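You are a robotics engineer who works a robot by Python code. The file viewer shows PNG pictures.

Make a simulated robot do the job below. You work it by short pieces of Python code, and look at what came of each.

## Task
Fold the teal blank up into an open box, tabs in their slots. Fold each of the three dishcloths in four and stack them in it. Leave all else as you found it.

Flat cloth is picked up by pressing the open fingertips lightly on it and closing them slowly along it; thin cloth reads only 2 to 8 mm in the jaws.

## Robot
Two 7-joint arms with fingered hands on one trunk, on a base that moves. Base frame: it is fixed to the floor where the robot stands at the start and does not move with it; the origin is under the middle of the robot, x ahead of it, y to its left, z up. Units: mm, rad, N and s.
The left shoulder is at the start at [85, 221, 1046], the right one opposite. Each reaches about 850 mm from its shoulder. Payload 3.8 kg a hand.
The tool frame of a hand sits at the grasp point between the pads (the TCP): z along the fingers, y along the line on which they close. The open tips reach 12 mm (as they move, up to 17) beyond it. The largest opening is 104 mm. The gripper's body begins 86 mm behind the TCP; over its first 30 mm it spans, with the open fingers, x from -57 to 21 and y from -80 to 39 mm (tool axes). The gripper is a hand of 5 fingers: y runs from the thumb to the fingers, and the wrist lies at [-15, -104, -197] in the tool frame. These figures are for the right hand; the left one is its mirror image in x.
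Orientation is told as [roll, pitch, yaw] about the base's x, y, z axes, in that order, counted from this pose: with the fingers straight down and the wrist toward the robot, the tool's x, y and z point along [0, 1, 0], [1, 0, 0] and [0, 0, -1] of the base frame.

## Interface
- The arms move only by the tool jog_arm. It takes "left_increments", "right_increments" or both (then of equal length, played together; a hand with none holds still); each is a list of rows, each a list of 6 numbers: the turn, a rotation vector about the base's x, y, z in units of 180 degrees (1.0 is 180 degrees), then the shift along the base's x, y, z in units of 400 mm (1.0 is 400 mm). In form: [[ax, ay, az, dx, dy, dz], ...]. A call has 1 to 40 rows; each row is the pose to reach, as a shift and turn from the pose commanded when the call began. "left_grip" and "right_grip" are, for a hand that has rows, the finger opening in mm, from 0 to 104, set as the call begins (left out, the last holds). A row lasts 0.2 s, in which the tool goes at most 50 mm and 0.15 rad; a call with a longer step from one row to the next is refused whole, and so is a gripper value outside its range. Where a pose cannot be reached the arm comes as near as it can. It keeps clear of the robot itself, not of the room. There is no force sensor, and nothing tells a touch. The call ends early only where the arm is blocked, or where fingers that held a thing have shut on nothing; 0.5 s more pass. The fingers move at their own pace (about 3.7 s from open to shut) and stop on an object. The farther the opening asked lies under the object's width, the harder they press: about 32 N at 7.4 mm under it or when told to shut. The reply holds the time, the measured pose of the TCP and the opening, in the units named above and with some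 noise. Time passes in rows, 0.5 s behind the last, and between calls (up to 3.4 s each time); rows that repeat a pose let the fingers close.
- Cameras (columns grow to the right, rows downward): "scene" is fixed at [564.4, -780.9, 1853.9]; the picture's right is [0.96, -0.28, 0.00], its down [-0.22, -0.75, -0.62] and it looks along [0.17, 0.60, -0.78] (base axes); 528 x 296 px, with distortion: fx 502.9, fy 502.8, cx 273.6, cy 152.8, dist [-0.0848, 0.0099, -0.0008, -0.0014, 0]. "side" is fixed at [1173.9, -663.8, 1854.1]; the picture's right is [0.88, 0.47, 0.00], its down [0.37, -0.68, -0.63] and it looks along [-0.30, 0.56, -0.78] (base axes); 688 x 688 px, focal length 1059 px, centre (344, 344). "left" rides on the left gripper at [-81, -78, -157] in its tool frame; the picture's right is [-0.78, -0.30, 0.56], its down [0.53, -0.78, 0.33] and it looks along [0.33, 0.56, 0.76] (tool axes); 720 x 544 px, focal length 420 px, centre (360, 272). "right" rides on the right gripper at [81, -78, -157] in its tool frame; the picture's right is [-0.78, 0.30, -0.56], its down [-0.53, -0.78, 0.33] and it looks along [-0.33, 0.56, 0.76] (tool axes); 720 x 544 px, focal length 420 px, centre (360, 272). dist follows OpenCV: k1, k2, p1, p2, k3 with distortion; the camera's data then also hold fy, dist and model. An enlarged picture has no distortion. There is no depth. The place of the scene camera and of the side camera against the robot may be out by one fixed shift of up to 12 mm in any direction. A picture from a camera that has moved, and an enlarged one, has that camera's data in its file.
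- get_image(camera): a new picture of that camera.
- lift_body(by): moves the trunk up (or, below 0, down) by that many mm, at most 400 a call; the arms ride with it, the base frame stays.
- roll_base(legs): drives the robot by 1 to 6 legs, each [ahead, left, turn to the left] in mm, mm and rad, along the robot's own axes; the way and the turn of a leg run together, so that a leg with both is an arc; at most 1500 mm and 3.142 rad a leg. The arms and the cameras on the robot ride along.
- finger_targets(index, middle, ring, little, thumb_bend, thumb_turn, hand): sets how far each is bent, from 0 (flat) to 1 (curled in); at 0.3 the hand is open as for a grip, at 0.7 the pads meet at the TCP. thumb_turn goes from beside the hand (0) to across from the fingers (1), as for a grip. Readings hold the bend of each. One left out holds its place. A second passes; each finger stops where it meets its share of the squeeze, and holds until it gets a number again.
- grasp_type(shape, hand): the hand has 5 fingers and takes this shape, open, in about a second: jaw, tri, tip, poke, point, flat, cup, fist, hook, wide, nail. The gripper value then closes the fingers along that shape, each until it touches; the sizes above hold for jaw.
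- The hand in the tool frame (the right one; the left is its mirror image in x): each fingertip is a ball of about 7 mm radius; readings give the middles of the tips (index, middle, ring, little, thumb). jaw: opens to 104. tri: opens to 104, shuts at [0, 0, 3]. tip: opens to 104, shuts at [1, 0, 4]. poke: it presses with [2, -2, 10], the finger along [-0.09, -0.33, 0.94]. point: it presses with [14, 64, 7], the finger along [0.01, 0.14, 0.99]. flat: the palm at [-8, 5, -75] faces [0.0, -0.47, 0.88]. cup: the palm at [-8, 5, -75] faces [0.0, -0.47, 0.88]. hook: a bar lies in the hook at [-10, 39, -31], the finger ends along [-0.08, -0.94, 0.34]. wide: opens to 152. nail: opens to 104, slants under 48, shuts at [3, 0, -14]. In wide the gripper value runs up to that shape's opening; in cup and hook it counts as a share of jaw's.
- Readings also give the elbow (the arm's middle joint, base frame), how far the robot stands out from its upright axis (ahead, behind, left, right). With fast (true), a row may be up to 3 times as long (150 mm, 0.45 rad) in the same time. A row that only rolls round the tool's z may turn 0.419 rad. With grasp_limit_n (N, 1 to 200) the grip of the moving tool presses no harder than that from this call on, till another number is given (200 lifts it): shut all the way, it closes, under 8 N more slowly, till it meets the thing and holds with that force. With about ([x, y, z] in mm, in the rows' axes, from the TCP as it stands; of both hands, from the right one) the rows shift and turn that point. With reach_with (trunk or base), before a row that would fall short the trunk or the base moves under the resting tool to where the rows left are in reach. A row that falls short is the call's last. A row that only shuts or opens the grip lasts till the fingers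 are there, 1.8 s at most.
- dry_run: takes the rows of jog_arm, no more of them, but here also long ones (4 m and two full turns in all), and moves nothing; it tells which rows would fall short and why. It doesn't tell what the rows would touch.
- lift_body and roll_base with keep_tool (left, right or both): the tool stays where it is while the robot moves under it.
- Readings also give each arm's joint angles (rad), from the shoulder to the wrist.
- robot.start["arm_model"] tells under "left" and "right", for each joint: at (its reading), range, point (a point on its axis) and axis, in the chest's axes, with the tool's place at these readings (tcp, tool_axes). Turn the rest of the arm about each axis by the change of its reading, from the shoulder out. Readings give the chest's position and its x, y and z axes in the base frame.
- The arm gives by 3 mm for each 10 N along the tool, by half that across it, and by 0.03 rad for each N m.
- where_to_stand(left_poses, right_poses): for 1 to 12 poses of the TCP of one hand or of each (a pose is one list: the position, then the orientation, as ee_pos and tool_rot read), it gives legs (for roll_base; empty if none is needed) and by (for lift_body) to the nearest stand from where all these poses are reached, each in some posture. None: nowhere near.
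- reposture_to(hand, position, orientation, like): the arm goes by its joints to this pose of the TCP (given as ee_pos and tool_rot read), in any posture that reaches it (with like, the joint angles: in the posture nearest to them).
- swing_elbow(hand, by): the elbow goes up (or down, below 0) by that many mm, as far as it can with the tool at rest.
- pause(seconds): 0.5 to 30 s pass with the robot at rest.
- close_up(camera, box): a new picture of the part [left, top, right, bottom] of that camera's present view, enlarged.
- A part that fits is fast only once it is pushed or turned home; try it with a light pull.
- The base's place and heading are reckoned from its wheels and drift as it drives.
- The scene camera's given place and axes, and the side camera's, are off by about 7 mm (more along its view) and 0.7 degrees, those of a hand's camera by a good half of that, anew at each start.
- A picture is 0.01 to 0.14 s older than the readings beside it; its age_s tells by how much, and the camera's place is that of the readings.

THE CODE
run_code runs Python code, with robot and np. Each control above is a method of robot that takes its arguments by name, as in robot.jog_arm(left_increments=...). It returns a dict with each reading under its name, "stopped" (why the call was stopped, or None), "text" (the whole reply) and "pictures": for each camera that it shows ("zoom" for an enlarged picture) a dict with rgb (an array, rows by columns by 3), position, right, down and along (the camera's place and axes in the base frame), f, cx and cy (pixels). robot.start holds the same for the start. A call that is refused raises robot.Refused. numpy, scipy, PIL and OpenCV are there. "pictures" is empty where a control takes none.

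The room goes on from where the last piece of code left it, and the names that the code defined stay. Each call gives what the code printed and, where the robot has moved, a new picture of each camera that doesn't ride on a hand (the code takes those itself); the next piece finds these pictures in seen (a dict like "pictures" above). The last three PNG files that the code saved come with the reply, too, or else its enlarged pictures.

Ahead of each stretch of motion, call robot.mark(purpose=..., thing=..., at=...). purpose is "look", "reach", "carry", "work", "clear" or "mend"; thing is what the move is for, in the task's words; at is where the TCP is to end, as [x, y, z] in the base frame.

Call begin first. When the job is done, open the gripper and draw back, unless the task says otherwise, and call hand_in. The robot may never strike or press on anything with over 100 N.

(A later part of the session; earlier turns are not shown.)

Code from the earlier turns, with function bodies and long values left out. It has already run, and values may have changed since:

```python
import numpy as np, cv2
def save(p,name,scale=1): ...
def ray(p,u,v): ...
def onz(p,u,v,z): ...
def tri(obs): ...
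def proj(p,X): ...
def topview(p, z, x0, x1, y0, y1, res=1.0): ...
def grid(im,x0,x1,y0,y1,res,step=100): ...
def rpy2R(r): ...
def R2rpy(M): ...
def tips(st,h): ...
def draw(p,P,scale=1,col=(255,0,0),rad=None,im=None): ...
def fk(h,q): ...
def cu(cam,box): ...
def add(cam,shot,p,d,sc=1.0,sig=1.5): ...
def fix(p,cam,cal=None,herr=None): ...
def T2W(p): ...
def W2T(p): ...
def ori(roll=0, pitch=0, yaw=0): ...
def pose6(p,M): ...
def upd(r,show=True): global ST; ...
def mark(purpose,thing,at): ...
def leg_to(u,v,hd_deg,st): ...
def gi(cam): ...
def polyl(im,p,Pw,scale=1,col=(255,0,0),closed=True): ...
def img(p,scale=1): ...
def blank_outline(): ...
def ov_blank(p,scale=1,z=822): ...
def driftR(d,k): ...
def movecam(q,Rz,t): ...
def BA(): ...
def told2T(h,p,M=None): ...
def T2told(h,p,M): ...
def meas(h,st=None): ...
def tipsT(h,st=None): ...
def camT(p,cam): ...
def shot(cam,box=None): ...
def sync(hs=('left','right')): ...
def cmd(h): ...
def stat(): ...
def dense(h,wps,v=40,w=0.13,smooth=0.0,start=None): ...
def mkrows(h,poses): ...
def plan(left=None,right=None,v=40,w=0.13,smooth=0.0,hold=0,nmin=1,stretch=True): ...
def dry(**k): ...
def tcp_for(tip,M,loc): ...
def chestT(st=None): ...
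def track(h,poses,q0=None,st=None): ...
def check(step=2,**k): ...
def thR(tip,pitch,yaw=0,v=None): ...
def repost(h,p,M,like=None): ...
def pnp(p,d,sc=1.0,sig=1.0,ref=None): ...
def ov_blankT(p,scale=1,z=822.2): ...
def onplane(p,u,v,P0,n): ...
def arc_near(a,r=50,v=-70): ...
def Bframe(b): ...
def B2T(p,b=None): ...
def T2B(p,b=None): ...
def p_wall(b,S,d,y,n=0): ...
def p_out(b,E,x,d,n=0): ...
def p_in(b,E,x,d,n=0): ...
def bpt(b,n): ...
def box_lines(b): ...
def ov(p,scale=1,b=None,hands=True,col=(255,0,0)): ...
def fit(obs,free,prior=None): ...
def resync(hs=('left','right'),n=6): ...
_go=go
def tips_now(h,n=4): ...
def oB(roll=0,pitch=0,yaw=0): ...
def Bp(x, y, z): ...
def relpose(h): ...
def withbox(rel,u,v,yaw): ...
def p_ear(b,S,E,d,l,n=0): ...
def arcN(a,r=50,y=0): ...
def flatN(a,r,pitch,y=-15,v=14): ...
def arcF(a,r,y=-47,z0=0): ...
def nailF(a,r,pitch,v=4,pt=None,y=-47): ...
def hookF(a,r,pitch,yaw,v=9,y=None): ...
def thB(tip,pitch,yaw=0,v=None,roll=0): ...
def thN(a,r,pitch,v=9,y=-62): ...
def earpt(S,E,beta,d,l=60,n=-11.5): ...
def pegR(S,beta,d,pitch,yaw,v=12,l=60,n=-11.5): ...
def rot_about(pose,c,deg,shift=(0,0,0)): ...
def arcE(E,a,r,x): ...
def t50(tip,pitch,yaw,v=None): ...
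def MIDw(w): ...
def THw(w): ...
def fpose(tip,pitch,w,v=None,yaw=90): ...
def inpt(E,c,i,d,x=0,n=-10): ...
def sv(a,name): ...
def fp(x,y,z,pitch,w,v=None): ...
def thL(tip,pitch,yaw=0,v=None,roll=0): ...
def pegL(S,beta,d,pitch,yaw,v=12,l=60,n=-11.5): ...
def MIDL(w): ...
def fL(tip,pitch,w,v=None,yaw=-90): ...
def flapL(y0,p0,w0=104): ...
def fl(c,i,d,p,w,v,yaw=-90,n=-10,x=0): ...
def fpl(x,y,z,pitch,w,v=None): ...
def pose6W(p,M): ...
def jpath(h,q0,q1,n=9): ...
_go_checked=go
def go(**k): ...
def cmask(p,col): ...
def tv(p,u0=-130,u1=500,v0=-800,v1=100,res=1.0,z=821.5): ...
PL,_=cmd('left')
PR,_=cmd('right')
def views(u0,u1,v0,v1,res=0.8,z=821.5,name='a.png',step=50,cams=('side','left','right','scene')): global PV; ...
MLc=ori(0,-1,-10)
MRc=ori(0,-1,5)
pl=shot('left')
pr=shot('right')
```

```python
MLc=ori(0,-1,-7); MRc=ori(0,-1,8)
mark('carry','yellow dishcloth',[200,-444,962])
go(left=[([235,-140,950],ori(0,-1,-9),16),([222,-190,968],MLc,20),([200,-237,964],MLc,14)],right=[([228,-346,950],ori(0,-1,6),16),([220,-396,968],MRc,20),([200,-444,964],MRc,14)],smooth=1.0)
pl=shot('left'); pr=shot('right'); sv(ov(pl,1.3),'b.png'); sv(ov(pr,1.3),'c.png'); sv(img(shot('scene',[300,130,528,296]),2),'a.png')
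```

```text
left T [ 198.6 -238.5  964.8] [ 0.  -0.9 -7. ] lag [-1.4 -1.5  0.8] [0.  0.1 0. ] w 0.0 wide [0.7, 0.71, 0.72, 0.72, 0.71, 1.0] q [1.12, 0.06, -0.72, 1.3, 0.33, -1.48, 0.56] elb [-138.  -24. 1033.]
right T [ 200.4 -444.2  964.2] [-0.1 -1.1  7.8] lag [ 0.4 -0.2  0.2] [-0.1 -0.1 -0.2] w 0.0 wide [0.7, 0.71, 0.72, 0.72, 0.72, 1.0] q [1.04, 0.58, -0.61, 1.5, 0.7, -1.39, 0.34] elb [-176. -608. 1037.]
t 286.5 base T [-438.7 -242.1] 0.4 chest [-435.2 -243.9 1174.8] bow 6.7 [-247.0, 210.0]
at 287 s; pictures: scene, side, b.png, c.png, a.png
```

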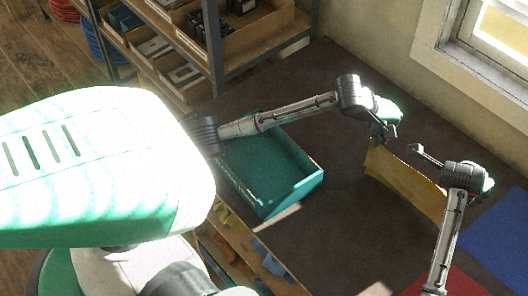

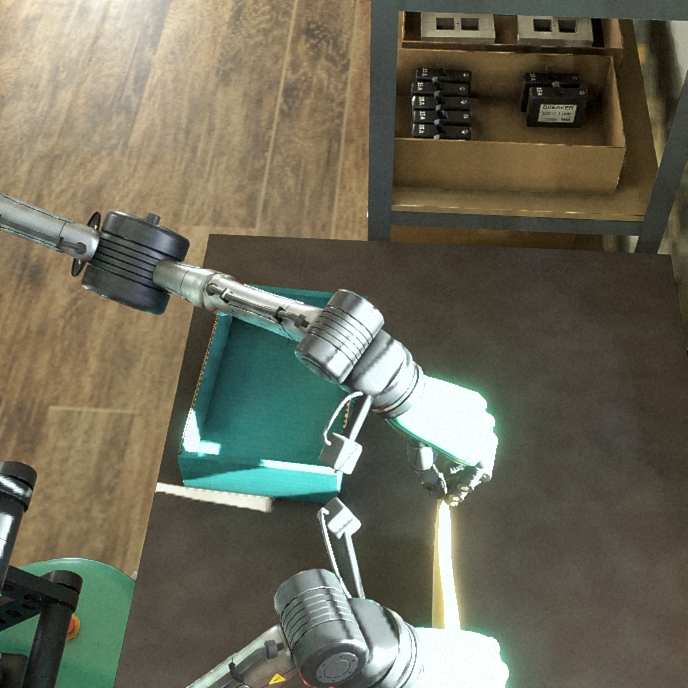

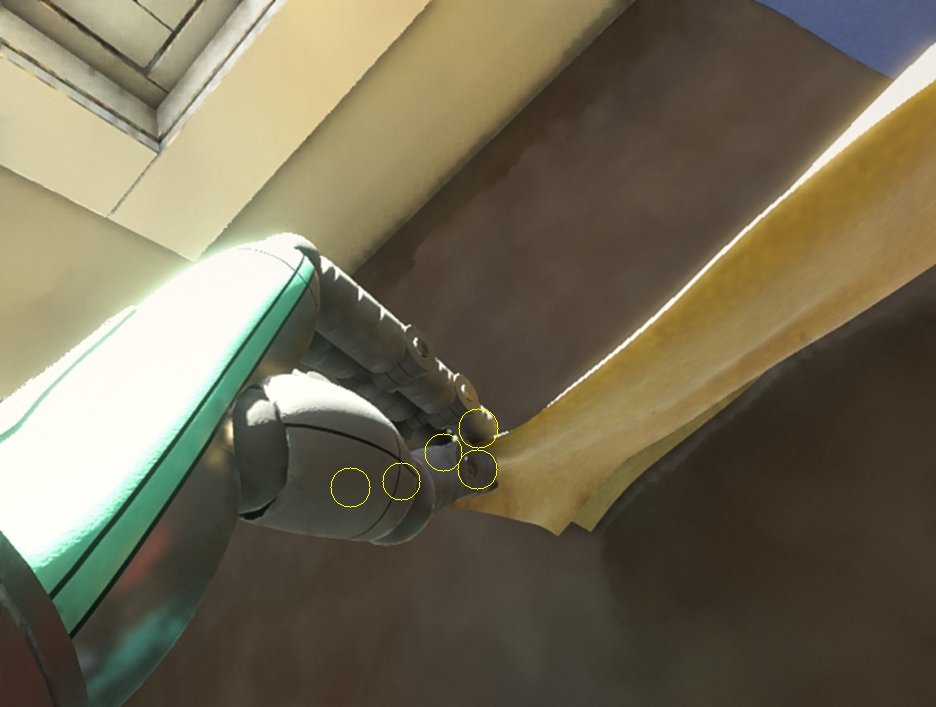

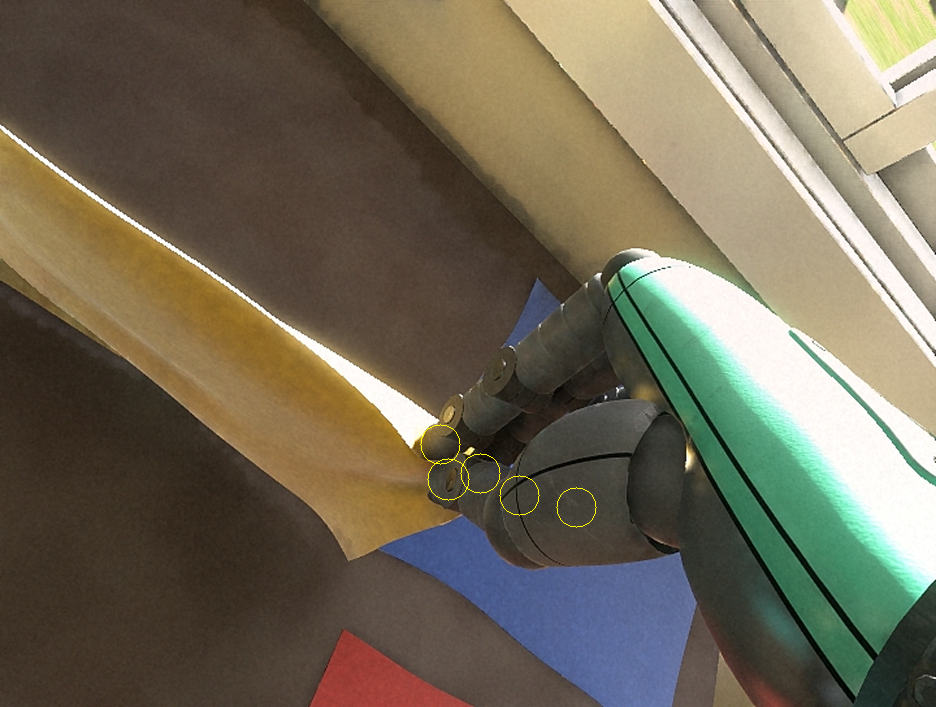

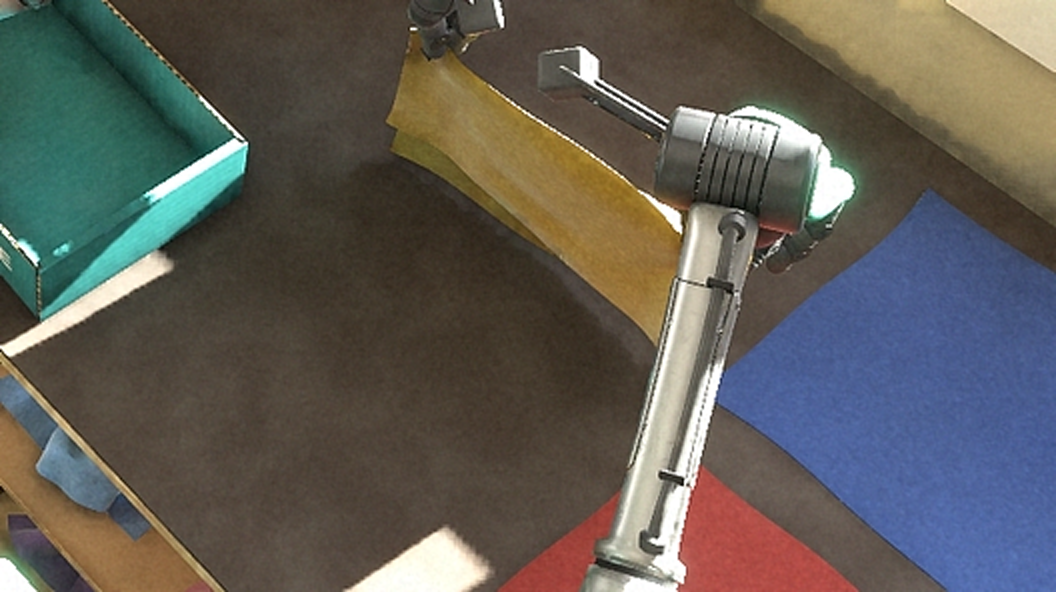

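```python
pc=shot('scene',[300,130,528,296])
def tri2(obs):
    A=np.zeros((3,3));b=np.zeros(3);R_=[]
    for p,uv,sc in obs:
        d=ray(p,uv[0]/sc,uv[1]/sc); d=d[1] if isinstance(d,tuple) else d; d=d/np.linalg.norm(d); Q=np.eye(3)-np.outer(d,d); A+=Q;b+=Q@p['position']; R_.append((Q,p['position']))
    X=np.linalg.solve(A,b); return X.round(1),[round(float(np.linalg.norm(Q@(X-o))),1) for Q,o in R_]
print('nearL',tri2([(pl,(557,534),1.3),(pc,(388,122),2)]))
print('farL',tri2([(pl,(590,531),1.3),(pc,(392,150),2)]))
print('nearR',onplane(pr,350/1.3,559/1.3,np.array([0,-465,0.]),np.array([0,1.,0])),onplane(pr,350/1.3,559/1.3,np.array([192,-465,0.]),np.array([1,0.,0])))
sv(img(shot('right',[0,150,400,450]),1.3),'c.png'); sv(img(shot('scene',[340,140,470,240]),2),'a.png')
```

```text
nearL (array([ 190.3, -213.8,  853.5]), [0.3, 0.3])
farL (array([ 189.4, -222.8,  829.9]), [0.0, 0.0])
nearR [ 183.2 -465.   854.2] [ 192.  -476.1  821.4]
at 287 s; pictures: c.png, a.png
```

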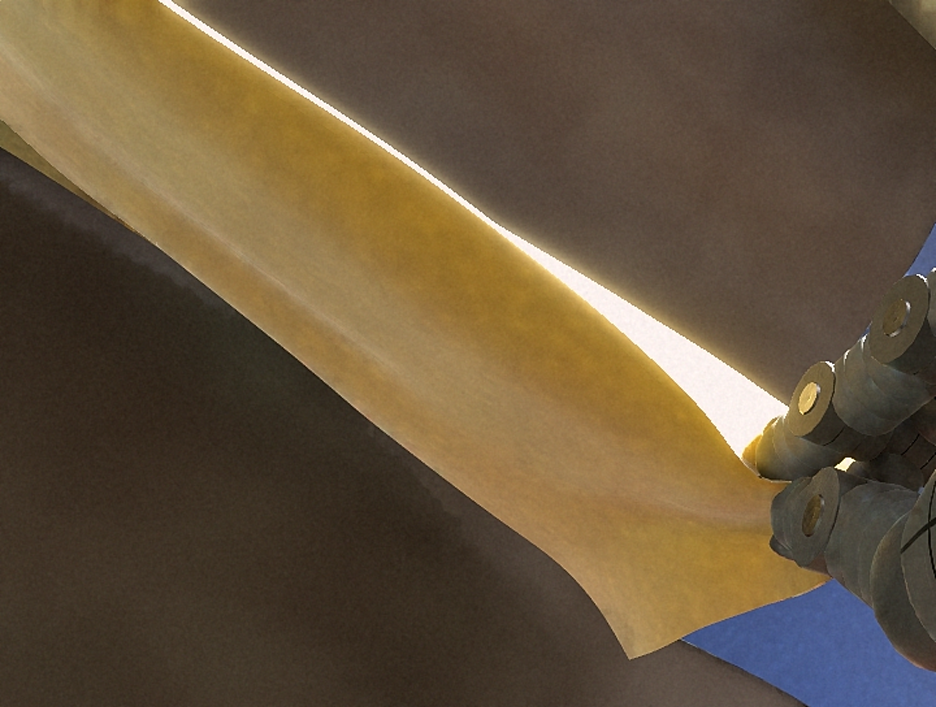

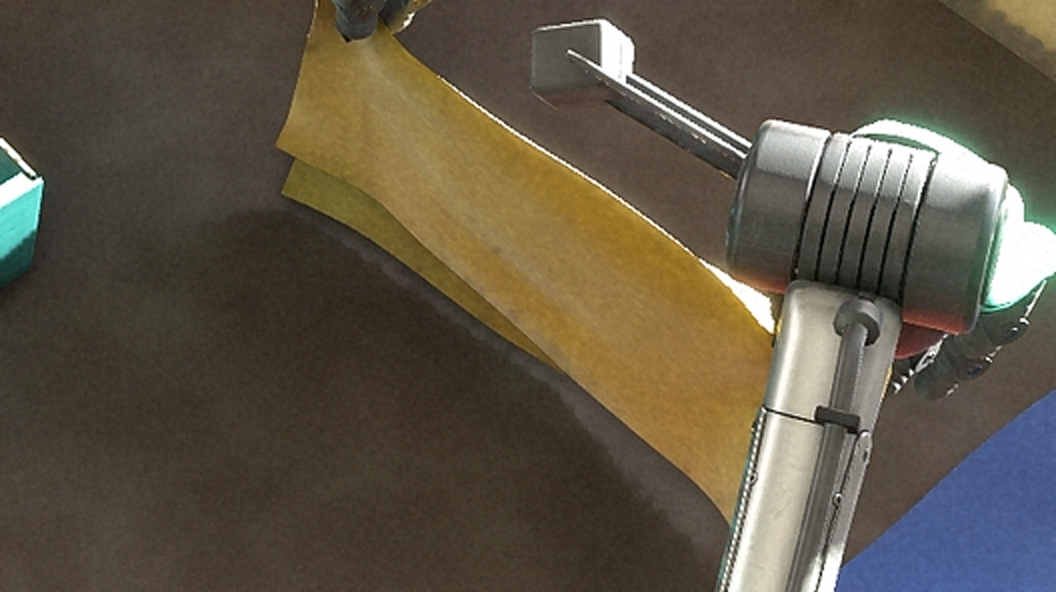

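```python
def two(u,vl,vr,z,p,sp,yl=-7,yr=8): return ([u,vl,z],ori(0,p,yl),sp),([u,vr,z],ori(0,p,yr),sp)
path=[two(178,-237,-444,952,-4,12),two(140,-237,-444,926,-12,13),two(95,-237,-444,893,-22,14),two(60,-237,-444,865,-31,13),two(40,-237,-444,848,-35,10)]
mark('work','yellow dishcloth',path[-1][1][0])
go(left=[a for a,b in path],right=[b for a,b in path],smooth=0.6)
views(-60,260,-520,-150,0.75,z=824)
sv(ov(PV['left'],1.3),'b.png'); sv(ov(PV['right'],1.3),'c.png')
```

```text
left T [  38.8 -237.9  849.8] [ -0.1 -34.9  -6.9] lag [-1.2 -0.9  1.8] [-0.1  0.1  0. ] w 0.0 wide [0.7, 0.71, 0.72, 0.72, 0.71, 1.0] q [0.45, 0.48, -1.09, 2.04, -0.61, -1.15, 1.22] elb [-295.   89.  920.]
right T [  39.4 -444.1  848.6] [  0.2 -34.9   8.1] lag [-0.6 -0.1  0.6] [0.1 0.1 0.2] w 0.0 wide [0.7, 0.71, 0.72, 0.72, 0.72, 1.0] q [-0.17, 0.84, -0.27, 2.22, -0.29, -0.6, 1.03] elb [-422. -677.  970.]
t 291.0 base T [-438.6 -242. ] 0.4 chest [-435.6 -243.9 1175.5] bow 6.6 [-247.0, 210.0]
at 291 s; pictures: scene, side, a.png, b.png, c.png
```

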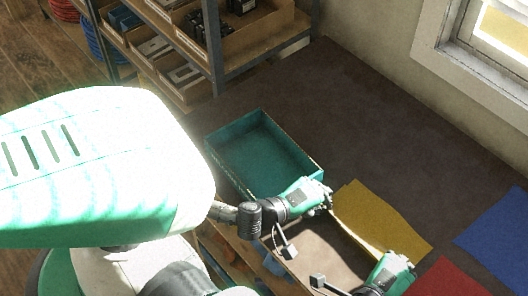

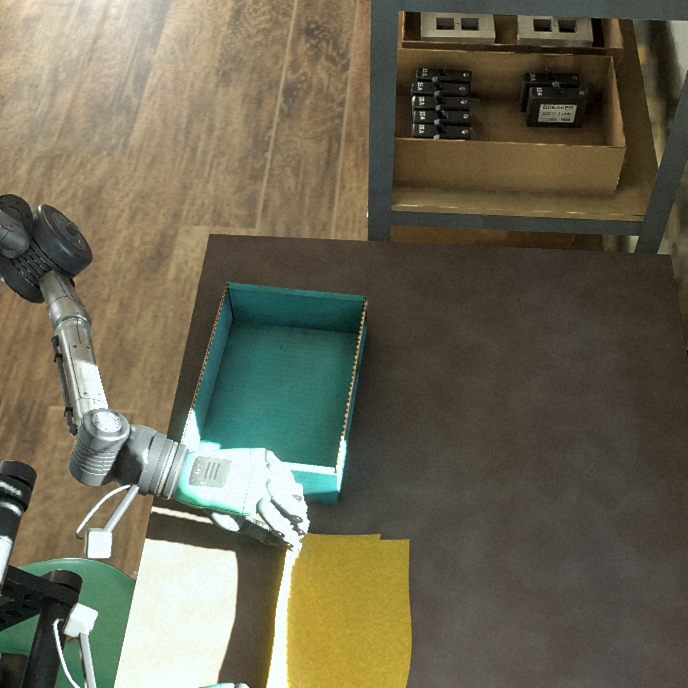

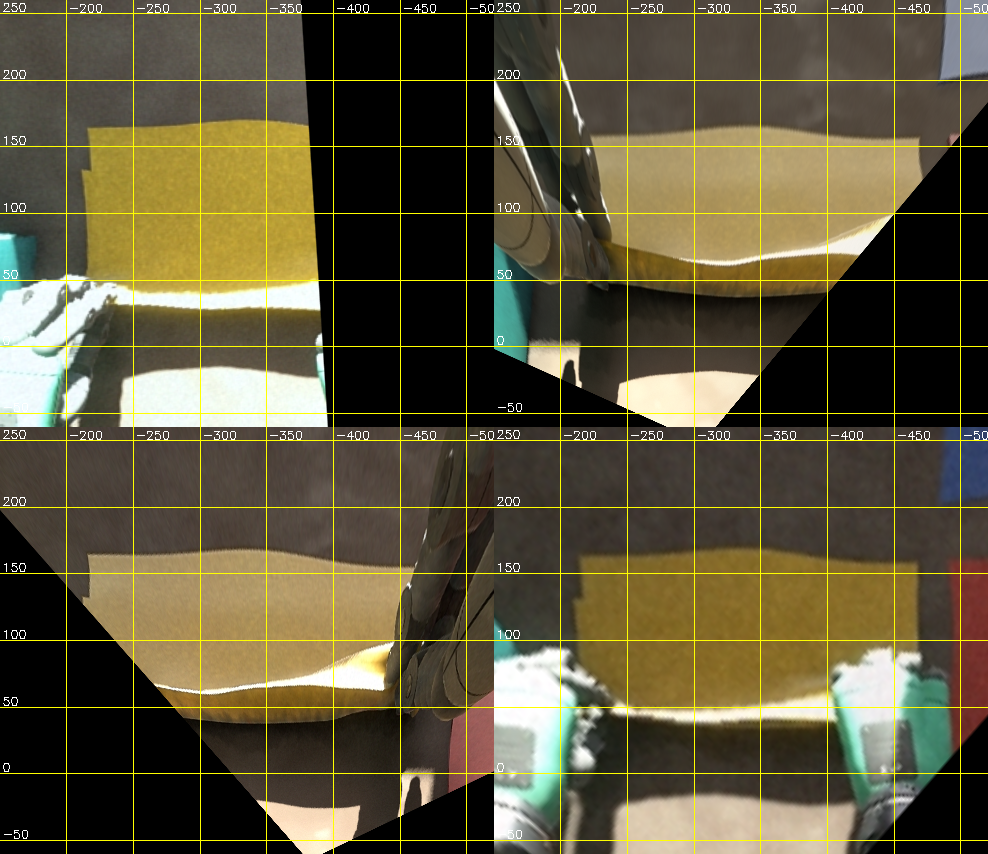

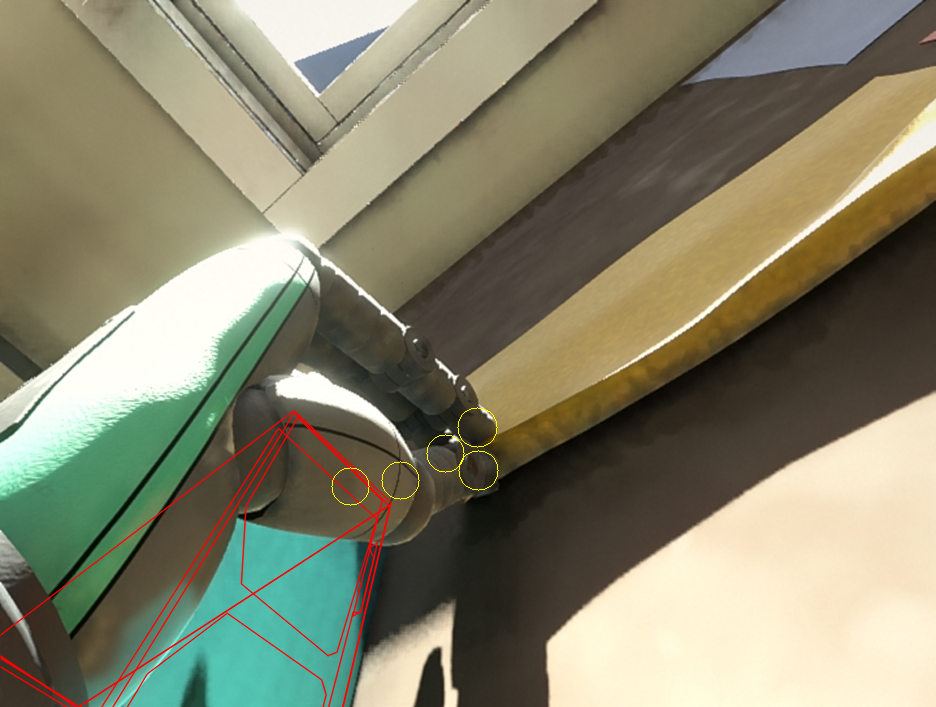

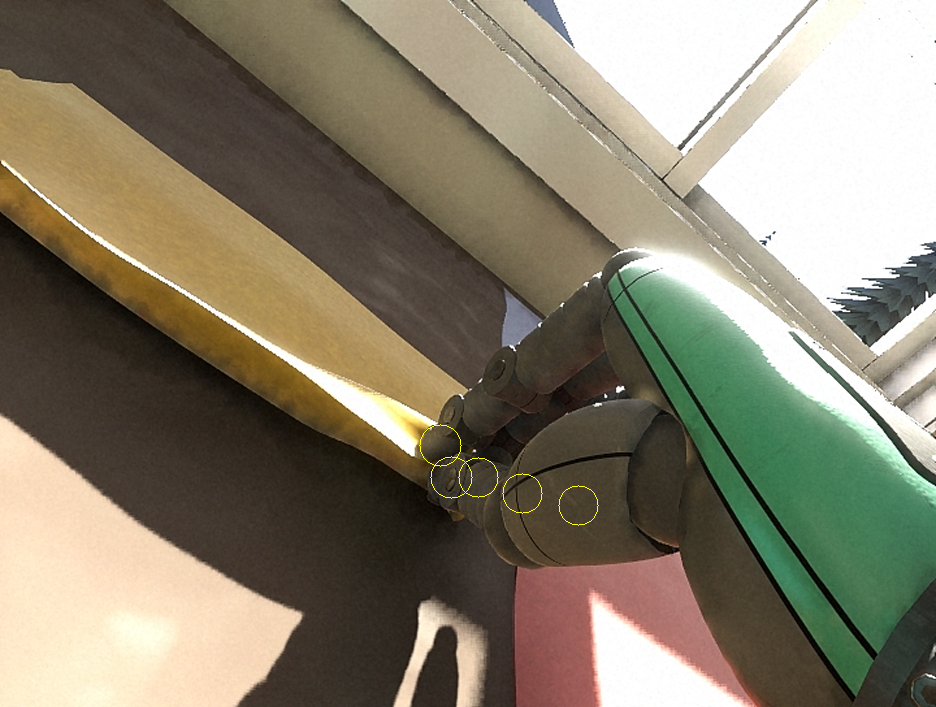

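```python
path=[two(38,-238,-444,851,-22,6),two(38,-239,-444,851,-6,6),two(38,-240,-444,848,6,6)]
mark('clear','yellow dishcloth',path[-1][1][0])
go(left=[a for a,b in path],right=[b for a,b in path],lg=54,rg=54,nmin=9)
views(-60,260,-520,-150,0.75,z=824)
sv(ov(PV['left'],1.3),'b.png'); sv(ov(PV['right'],1.3),'c.png')
```

```text
left T [  36.  -240.7  849.1] [ 0.1  5.9 -7.2] lag [-2.  -0.7  1.1] [ 0.1 -0.1 -0.2] w 54.5 wide [0.49, 0.49, 0.49, 0.49, 0.5, 1.0] q [0.7, 0.24, -0.86, 1.84, 0.24, -1.63, 0.78] elb [-222.   27.  940.]
right T [  37.4 -443.8  848. ] [0.2 6.1 8. ] lag [-0.6  0.2  0. ] [ 0.2  0.2 -0. ] w 54.0 wide [0.49, 0.49, 0.49, 0.49, 0.49, 1.0] q [0.51, 0.86, -0.55, 2.04, 0.67, -1.36, 0.59] elb [-291. -676.  994.]
t 293.4 base T [-438.6 -242. ] 0.4 chest [-435.5 -244.1 1175. ] bow 6.7 [-247.0, 210.0]
at 293 s; pictures: scene, side, a.png, b.png, c.png
```

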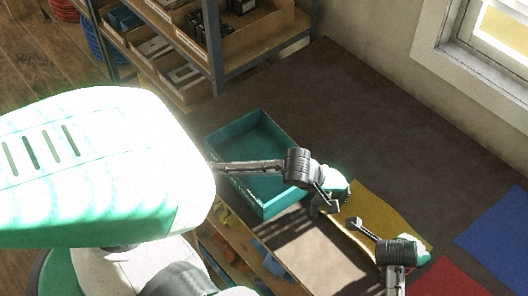

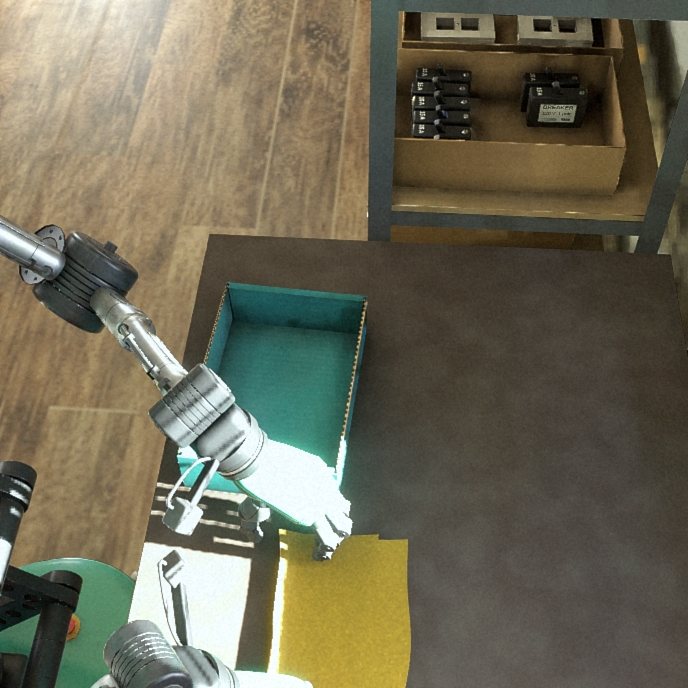

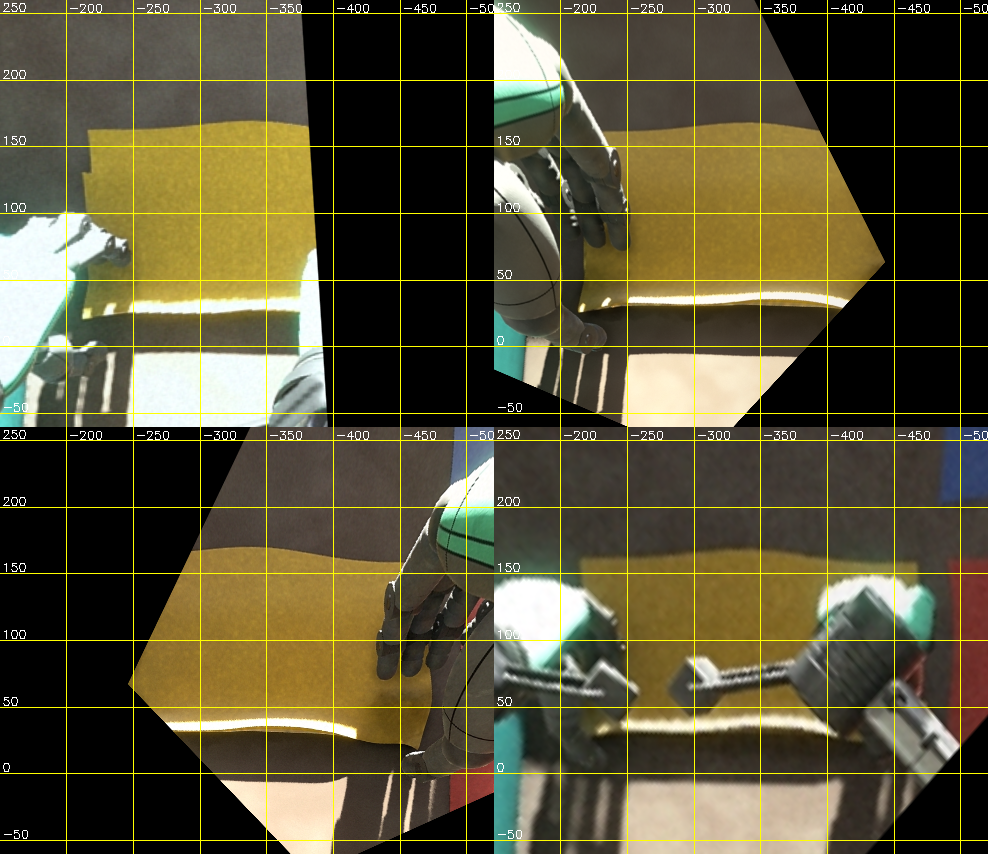

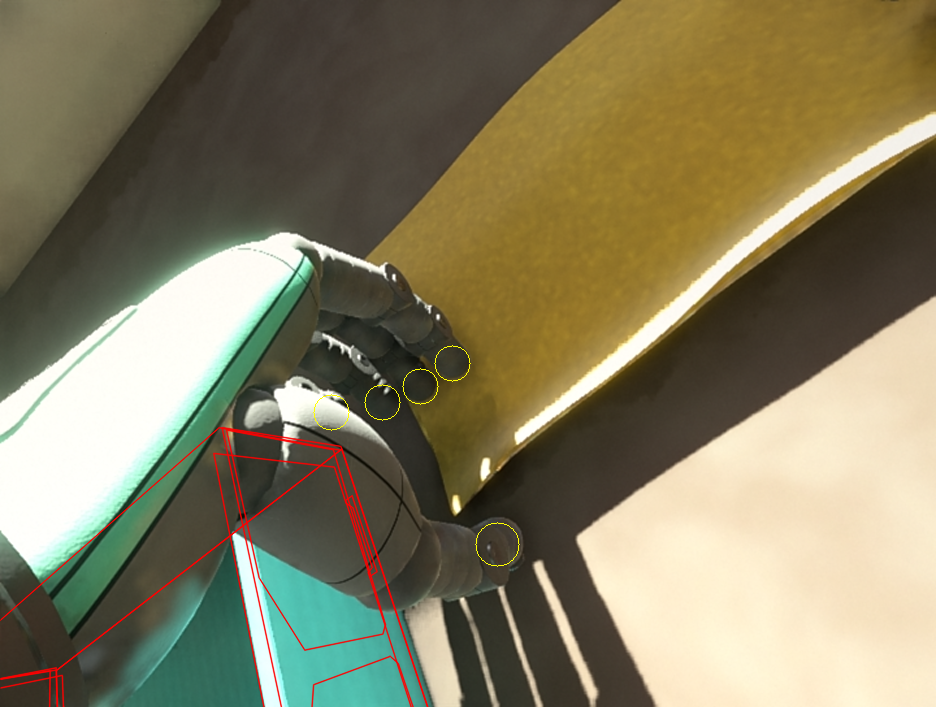

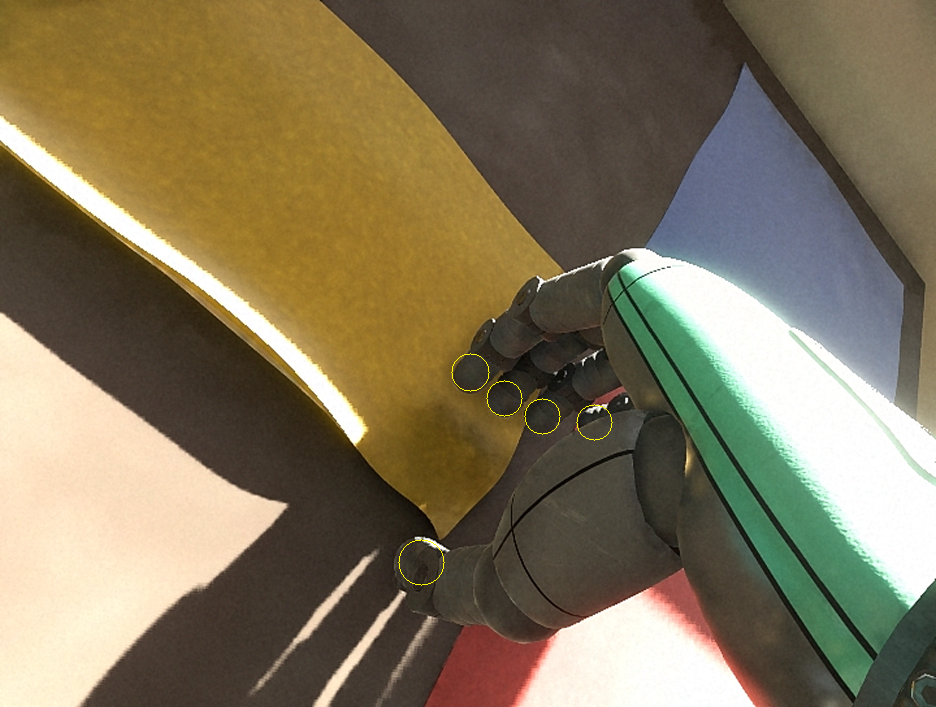

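```python
path=[two(38,-240,-444,841,6,5),two(38,-240,-444,837,6,3)]
mark('work','yellow dishcloth',[10,-444,837])
go(left=[a for a,b in path],right=[b for a,b in path])
path=[two(10,-240,-444,837,6,5)]
go(left=[a for a,b in path],right=[b for a,b in path])
views(-60,260,-520,-150,0.75,z=824)
sv(ov(PV['left'],1.3),'b.png'); sv(ov(PV['right'],1.3),'c.png')
```

```text
left T [  36.1 -240.1  838.3] [ 0.1  5.9 -7.2] lag [-1.9 -0.1  1.3] [ 0.1 -0.1 -0.2] w 54.5 wide [0.49, 0.49, 0.49, 0.49, 0.5, 1.0] q [0.69, 0.25, -0.87, 1.83, 0.22, -1.6, 0.78] elb [-226.   29.  938.]
right T [  38.1 -444.1  837.8] [0.1 5.9 7.9] lag [ 0.1 -0.1  0.8] [ 0.1 -0.1 -0.1] w 53.8 wide [0.5, 0.5, 0.49, 0.49, 0.49, 1.0] q [0.49, 0.86, -0.55, 2.03, 0.65, -1.34, 0.59] elb [-294. -675.  992.]
t 294.3 base T [-438.6 -242. ] 0.4 chest [-435.6 -243.9 1175. ] bow 6.7 [-247.0, 210.0]
left T [   8.3 -241.   838. ] [ 0.1  5.8 -7.2] lag [-1.7 -1.   1. ] [ 0.1 -0.2 -0.2] w 54.5 wide [0.49, 0.49, 0.49, 0.49, 0.5, 1.0] q [0.64, 0.27, -0.89, 1.93, 0.2, -1.64, 0.82] elb [-240.   35.  930.]
right T [   9.8 -444.4  837.8] [0.  5.7 7.9] lag [-0.2 -0.4  0.8] [ 0.  -0.3 -0.1] w 54.0 wide [0.5, 0.49, 0.49, 0.49, 0.49, 1.0] q [0.42, 0.94, -0.54, 2.14, 0.65, -1.32, 0.66] elb [-312. -691. 1002.]
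t 295.9 base T [-438.6 -242. ] 0.4 chest [-436.1 -243.8 1175.1] bow 6.7 [-247.0, 210.0]
at 296 s; pictures: scene, side, a.png, b.png, c.png
```

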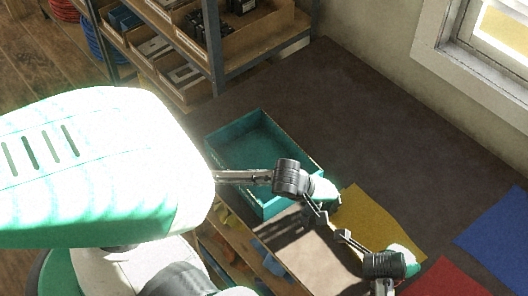

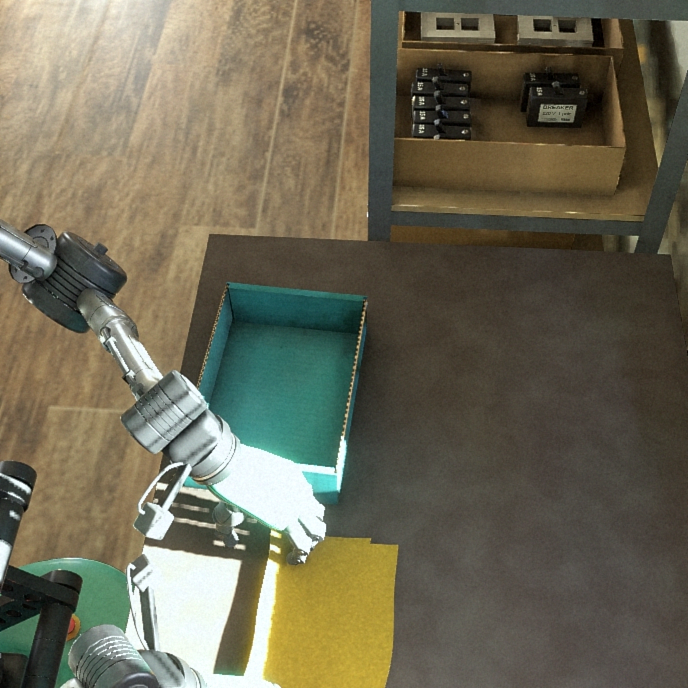

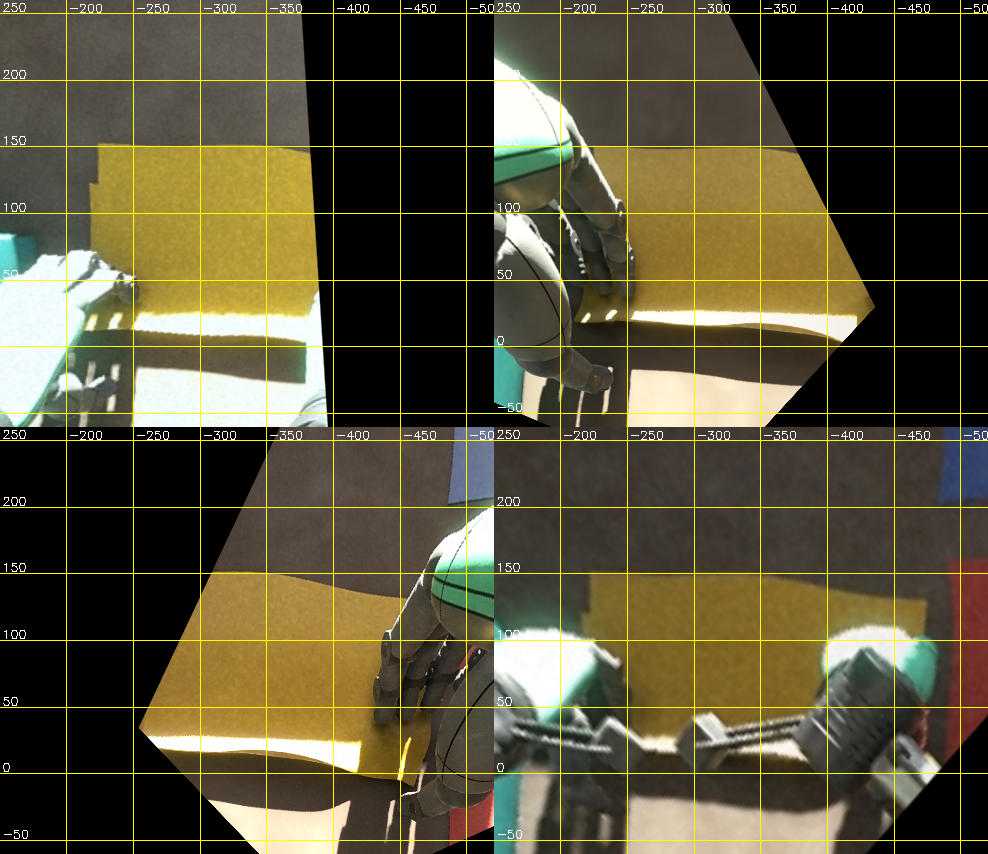

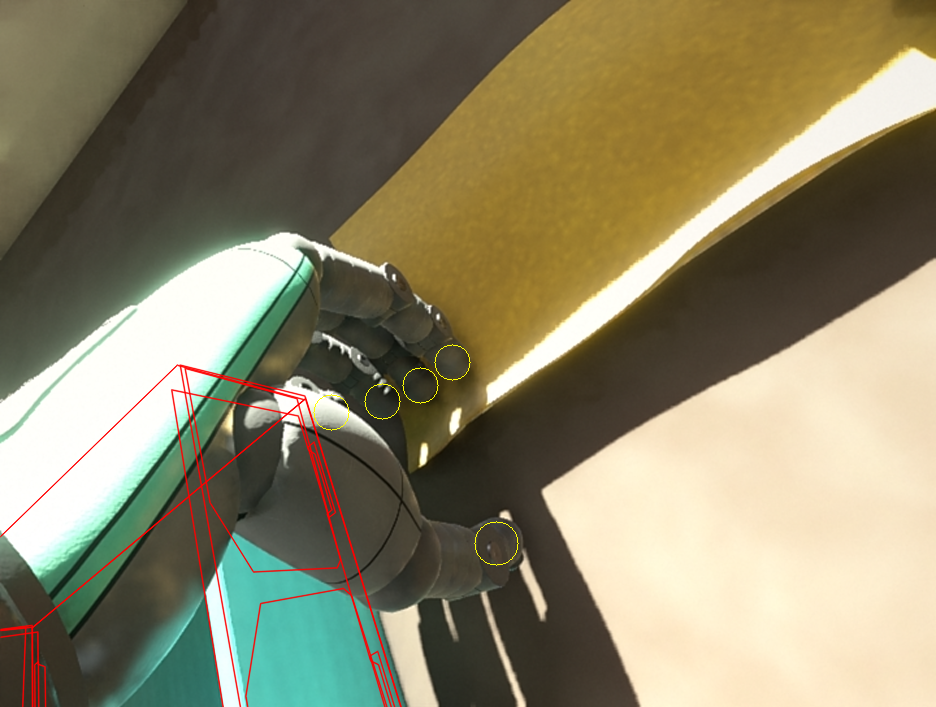

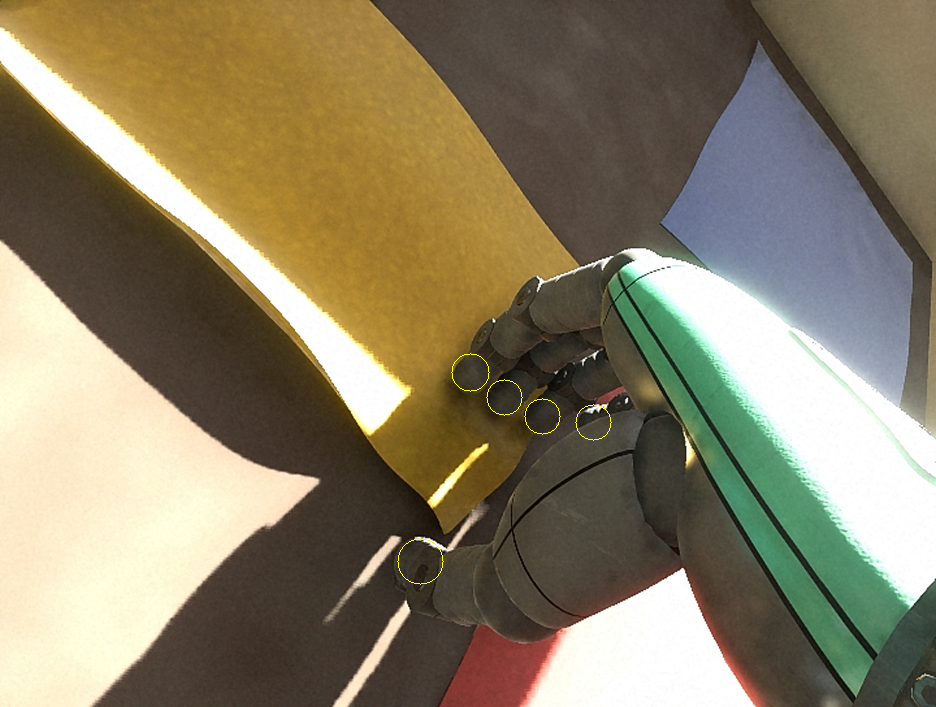

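```python
import inspect
stat()
```

```text
left T [   8.3 -241.   838. ] [ 0.1  5.8 -7.2] lag [-1.7 -1.   1. ] [ 0.1 -0.2 -0.2] w 54.5 wide [0.49, 0.49, 0.49, 0.49, 0.5, 1.0] q [0.64, 0.27, -0.89, 1.93, 0.2, -1.64, 0.82] elb [-240.   35.  930.]
right T [   9.8 -444.4  837.8] [0.  5.7 7.9] lag [-0.2 -0.4  0.8] [ 0.  -0.3 -0.1] w 54.0 wide [0.5, 0.49, 0.49, 0.49, 0.49, 1.0] q [0.42, 0.94, -0.54, 2.14, 0.65, -1.32, 0.66] elb [-312. -691. 1002.]
t 295.9 base T [-438.6 -242. ] 0.4 chest [-436.1 -243.8 1175.1] bow 6.7 [-247.0, 210.0]
at 296 s; pictures: none, as the robot has not moved
```

```python
views(-130,330,-560,-120,res=0.8)
p=shot('scene'); sv(img(p,2),'b.png')
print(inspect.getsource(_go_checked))
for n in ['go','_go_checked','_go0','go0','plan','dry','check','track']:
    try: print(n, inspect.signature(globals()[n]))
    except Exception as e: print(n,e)
```

```text
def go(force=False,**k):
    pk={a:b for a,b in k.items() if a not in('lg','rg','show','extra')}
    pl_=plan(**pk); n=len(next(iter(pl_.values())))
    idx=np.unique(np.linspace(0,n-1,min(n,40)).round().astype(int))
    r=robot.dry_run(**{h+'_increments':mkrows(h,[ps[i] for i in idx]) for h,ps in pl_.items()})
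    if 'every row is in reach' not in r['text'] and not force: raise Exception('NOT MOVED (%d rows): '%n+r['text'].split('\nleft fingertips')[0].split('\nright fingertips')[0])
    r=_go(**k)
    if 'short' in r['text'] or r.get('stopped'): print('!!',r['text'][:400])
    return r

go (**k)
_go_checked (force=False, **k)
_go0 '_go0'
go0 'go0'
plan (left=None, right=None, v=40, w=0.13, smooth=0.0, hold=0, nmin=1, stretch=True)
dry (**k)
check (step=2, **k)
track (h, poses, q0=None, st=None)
at 296 s; pictures: a.png, b.png
```

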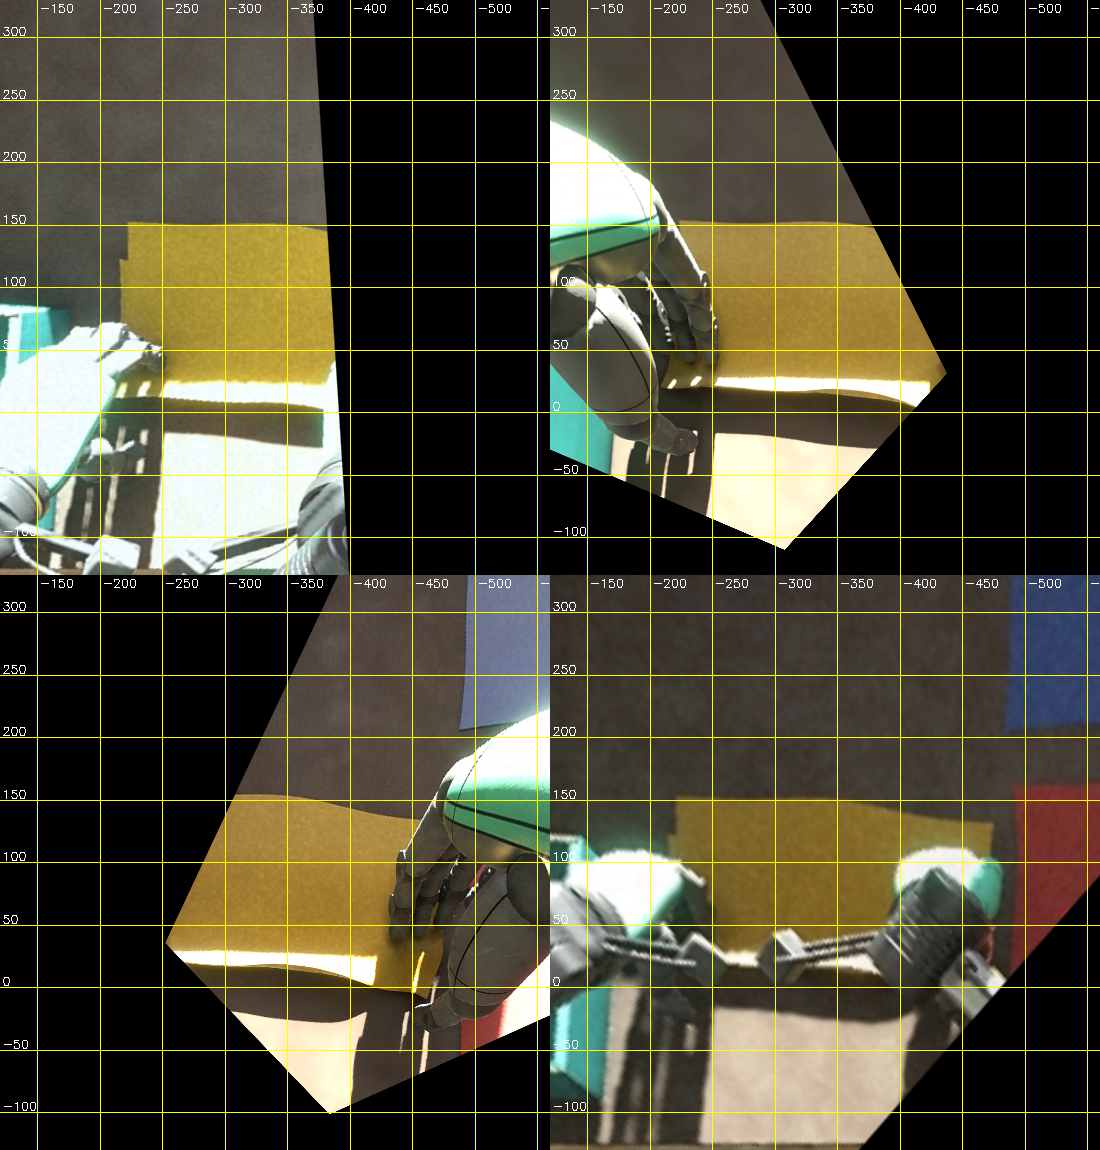

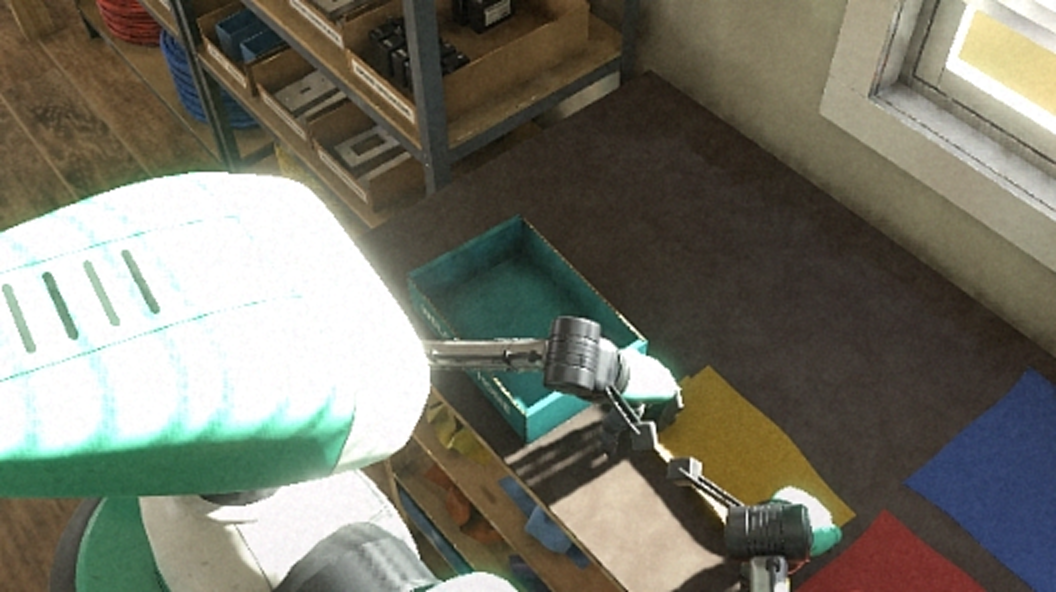

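```python
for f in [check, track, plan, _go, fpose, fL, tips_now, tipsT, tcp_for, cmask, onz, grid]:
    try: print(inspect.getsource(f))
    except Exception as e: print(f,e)
print(MIDw,THw)
print(tips_now('left')); print(tipsT('left')); print(tipsT('right'))
print([j['range'] for j in robot.start['arm_model']['left']['joints']] if 'joints' in robot.start['arm_model']['left'] else robot.start['arm_model']['left'].keys())
```

```text
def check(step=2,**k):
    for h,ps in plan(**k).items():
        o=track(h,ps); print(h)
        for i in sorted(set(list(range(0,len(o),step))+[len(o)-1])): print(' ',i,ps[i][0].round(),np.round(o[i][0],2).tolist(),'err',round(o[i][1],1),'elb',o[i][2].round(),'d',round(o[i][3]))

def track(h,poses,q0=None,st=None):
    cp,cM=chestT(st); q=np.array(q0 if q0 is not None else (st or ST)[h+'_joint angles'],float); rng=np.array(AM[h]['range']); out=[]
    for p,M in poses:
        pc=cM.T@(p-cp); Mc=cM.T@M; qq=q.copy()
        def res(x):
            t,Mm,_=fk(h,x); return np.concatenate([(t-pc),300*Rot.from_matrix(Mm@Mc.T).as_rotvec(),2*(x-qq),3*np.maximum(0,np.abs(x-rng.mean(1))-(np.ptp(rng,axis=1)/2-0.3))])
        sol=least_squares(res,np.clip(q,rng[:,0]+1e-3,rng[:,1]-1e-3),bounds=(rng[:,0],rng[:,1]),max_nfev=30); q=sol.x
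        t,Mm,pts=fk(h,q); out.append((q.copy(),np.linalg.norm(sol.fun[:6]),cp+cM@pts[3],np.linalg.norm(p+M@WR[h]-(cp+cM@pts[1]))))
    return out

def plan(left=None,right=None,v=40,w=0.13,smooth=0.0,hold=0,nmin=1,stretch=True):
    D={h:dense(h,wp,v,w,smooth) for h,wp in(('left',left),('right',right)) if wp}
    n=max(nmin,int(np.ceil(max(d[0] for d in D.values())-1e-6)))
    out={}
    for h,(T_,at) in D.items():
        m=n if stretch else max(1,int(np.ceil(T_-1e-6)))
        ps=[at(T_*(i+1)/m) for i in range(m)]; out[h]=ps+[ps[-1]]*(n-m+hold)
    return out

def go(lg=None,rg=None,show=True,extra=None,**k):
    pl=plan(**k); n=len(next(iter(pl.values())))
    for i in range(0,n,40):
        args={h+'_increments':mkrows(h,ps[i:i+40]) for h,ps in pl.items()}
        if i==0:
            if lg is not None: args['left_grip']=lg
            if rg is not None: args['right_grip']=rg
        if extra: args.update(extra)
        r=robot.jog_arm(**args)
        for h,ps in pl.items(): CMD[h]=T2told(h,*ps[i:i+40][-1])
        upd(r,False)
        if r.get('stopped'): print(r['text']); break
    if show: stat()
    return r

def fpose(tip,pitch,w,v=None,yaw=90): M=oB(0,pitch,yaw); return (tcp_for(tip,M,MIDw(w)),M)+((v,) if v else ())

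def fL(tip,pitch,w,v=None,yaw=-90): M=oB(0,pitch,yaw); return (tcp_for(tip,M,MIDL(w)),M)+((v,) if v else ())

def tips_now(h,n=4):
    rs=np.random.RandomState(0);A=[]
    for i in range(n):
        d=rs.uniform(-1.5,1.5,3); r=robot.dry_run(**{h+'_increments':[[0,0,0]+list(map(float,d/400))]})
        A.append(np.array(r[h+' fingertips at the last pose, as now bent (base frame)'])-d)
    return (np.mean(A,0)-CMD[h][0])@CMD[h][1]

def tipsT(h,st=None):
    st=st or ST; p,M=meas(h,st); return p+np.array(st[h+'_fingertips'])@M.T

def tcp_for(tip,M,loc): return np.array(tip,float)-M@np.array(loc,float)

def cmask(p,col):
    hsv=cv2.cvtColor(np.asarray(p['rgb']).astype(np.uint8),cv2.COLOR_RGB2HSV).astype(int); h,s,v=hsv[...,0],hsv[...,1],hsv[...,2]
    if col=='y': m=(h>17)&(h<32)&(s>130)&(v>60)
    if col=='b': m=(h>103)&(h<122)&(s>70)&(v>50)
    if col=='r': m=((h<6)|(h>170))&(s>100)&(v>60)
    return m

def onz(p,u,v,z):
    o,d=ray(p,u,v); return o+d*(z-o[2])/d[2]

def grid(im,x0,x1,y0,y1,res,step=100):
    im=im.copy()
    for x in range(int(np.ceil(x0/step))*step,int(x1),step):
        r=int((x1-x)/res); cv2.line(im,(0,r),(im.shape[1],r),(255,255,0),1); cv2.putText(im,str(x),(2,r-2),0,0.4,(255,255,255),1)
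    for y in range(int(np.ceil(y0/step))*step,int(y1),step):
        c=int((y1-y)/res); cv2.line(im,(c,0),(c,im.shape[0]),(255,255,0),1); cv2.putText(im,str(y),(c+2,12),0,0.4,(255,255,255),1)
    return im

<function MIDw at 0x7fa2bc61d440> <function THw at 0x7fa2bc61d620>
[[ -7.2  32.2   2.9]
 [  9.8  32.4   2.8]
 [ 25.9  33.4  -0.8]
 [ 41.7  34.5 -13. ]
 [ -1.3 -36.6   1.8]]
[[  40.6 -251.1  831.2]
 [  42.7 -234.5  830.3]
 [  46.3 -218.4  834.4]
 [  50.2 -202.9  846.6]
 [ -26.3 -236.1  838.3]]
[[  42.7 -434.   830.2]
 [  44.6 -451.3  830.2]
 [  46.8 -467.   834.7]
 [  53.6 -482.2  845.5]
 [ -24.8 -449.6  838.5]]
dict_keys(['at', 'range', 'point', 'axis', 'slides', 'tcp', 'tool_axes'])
at 296 s; pictures: scene, side
```

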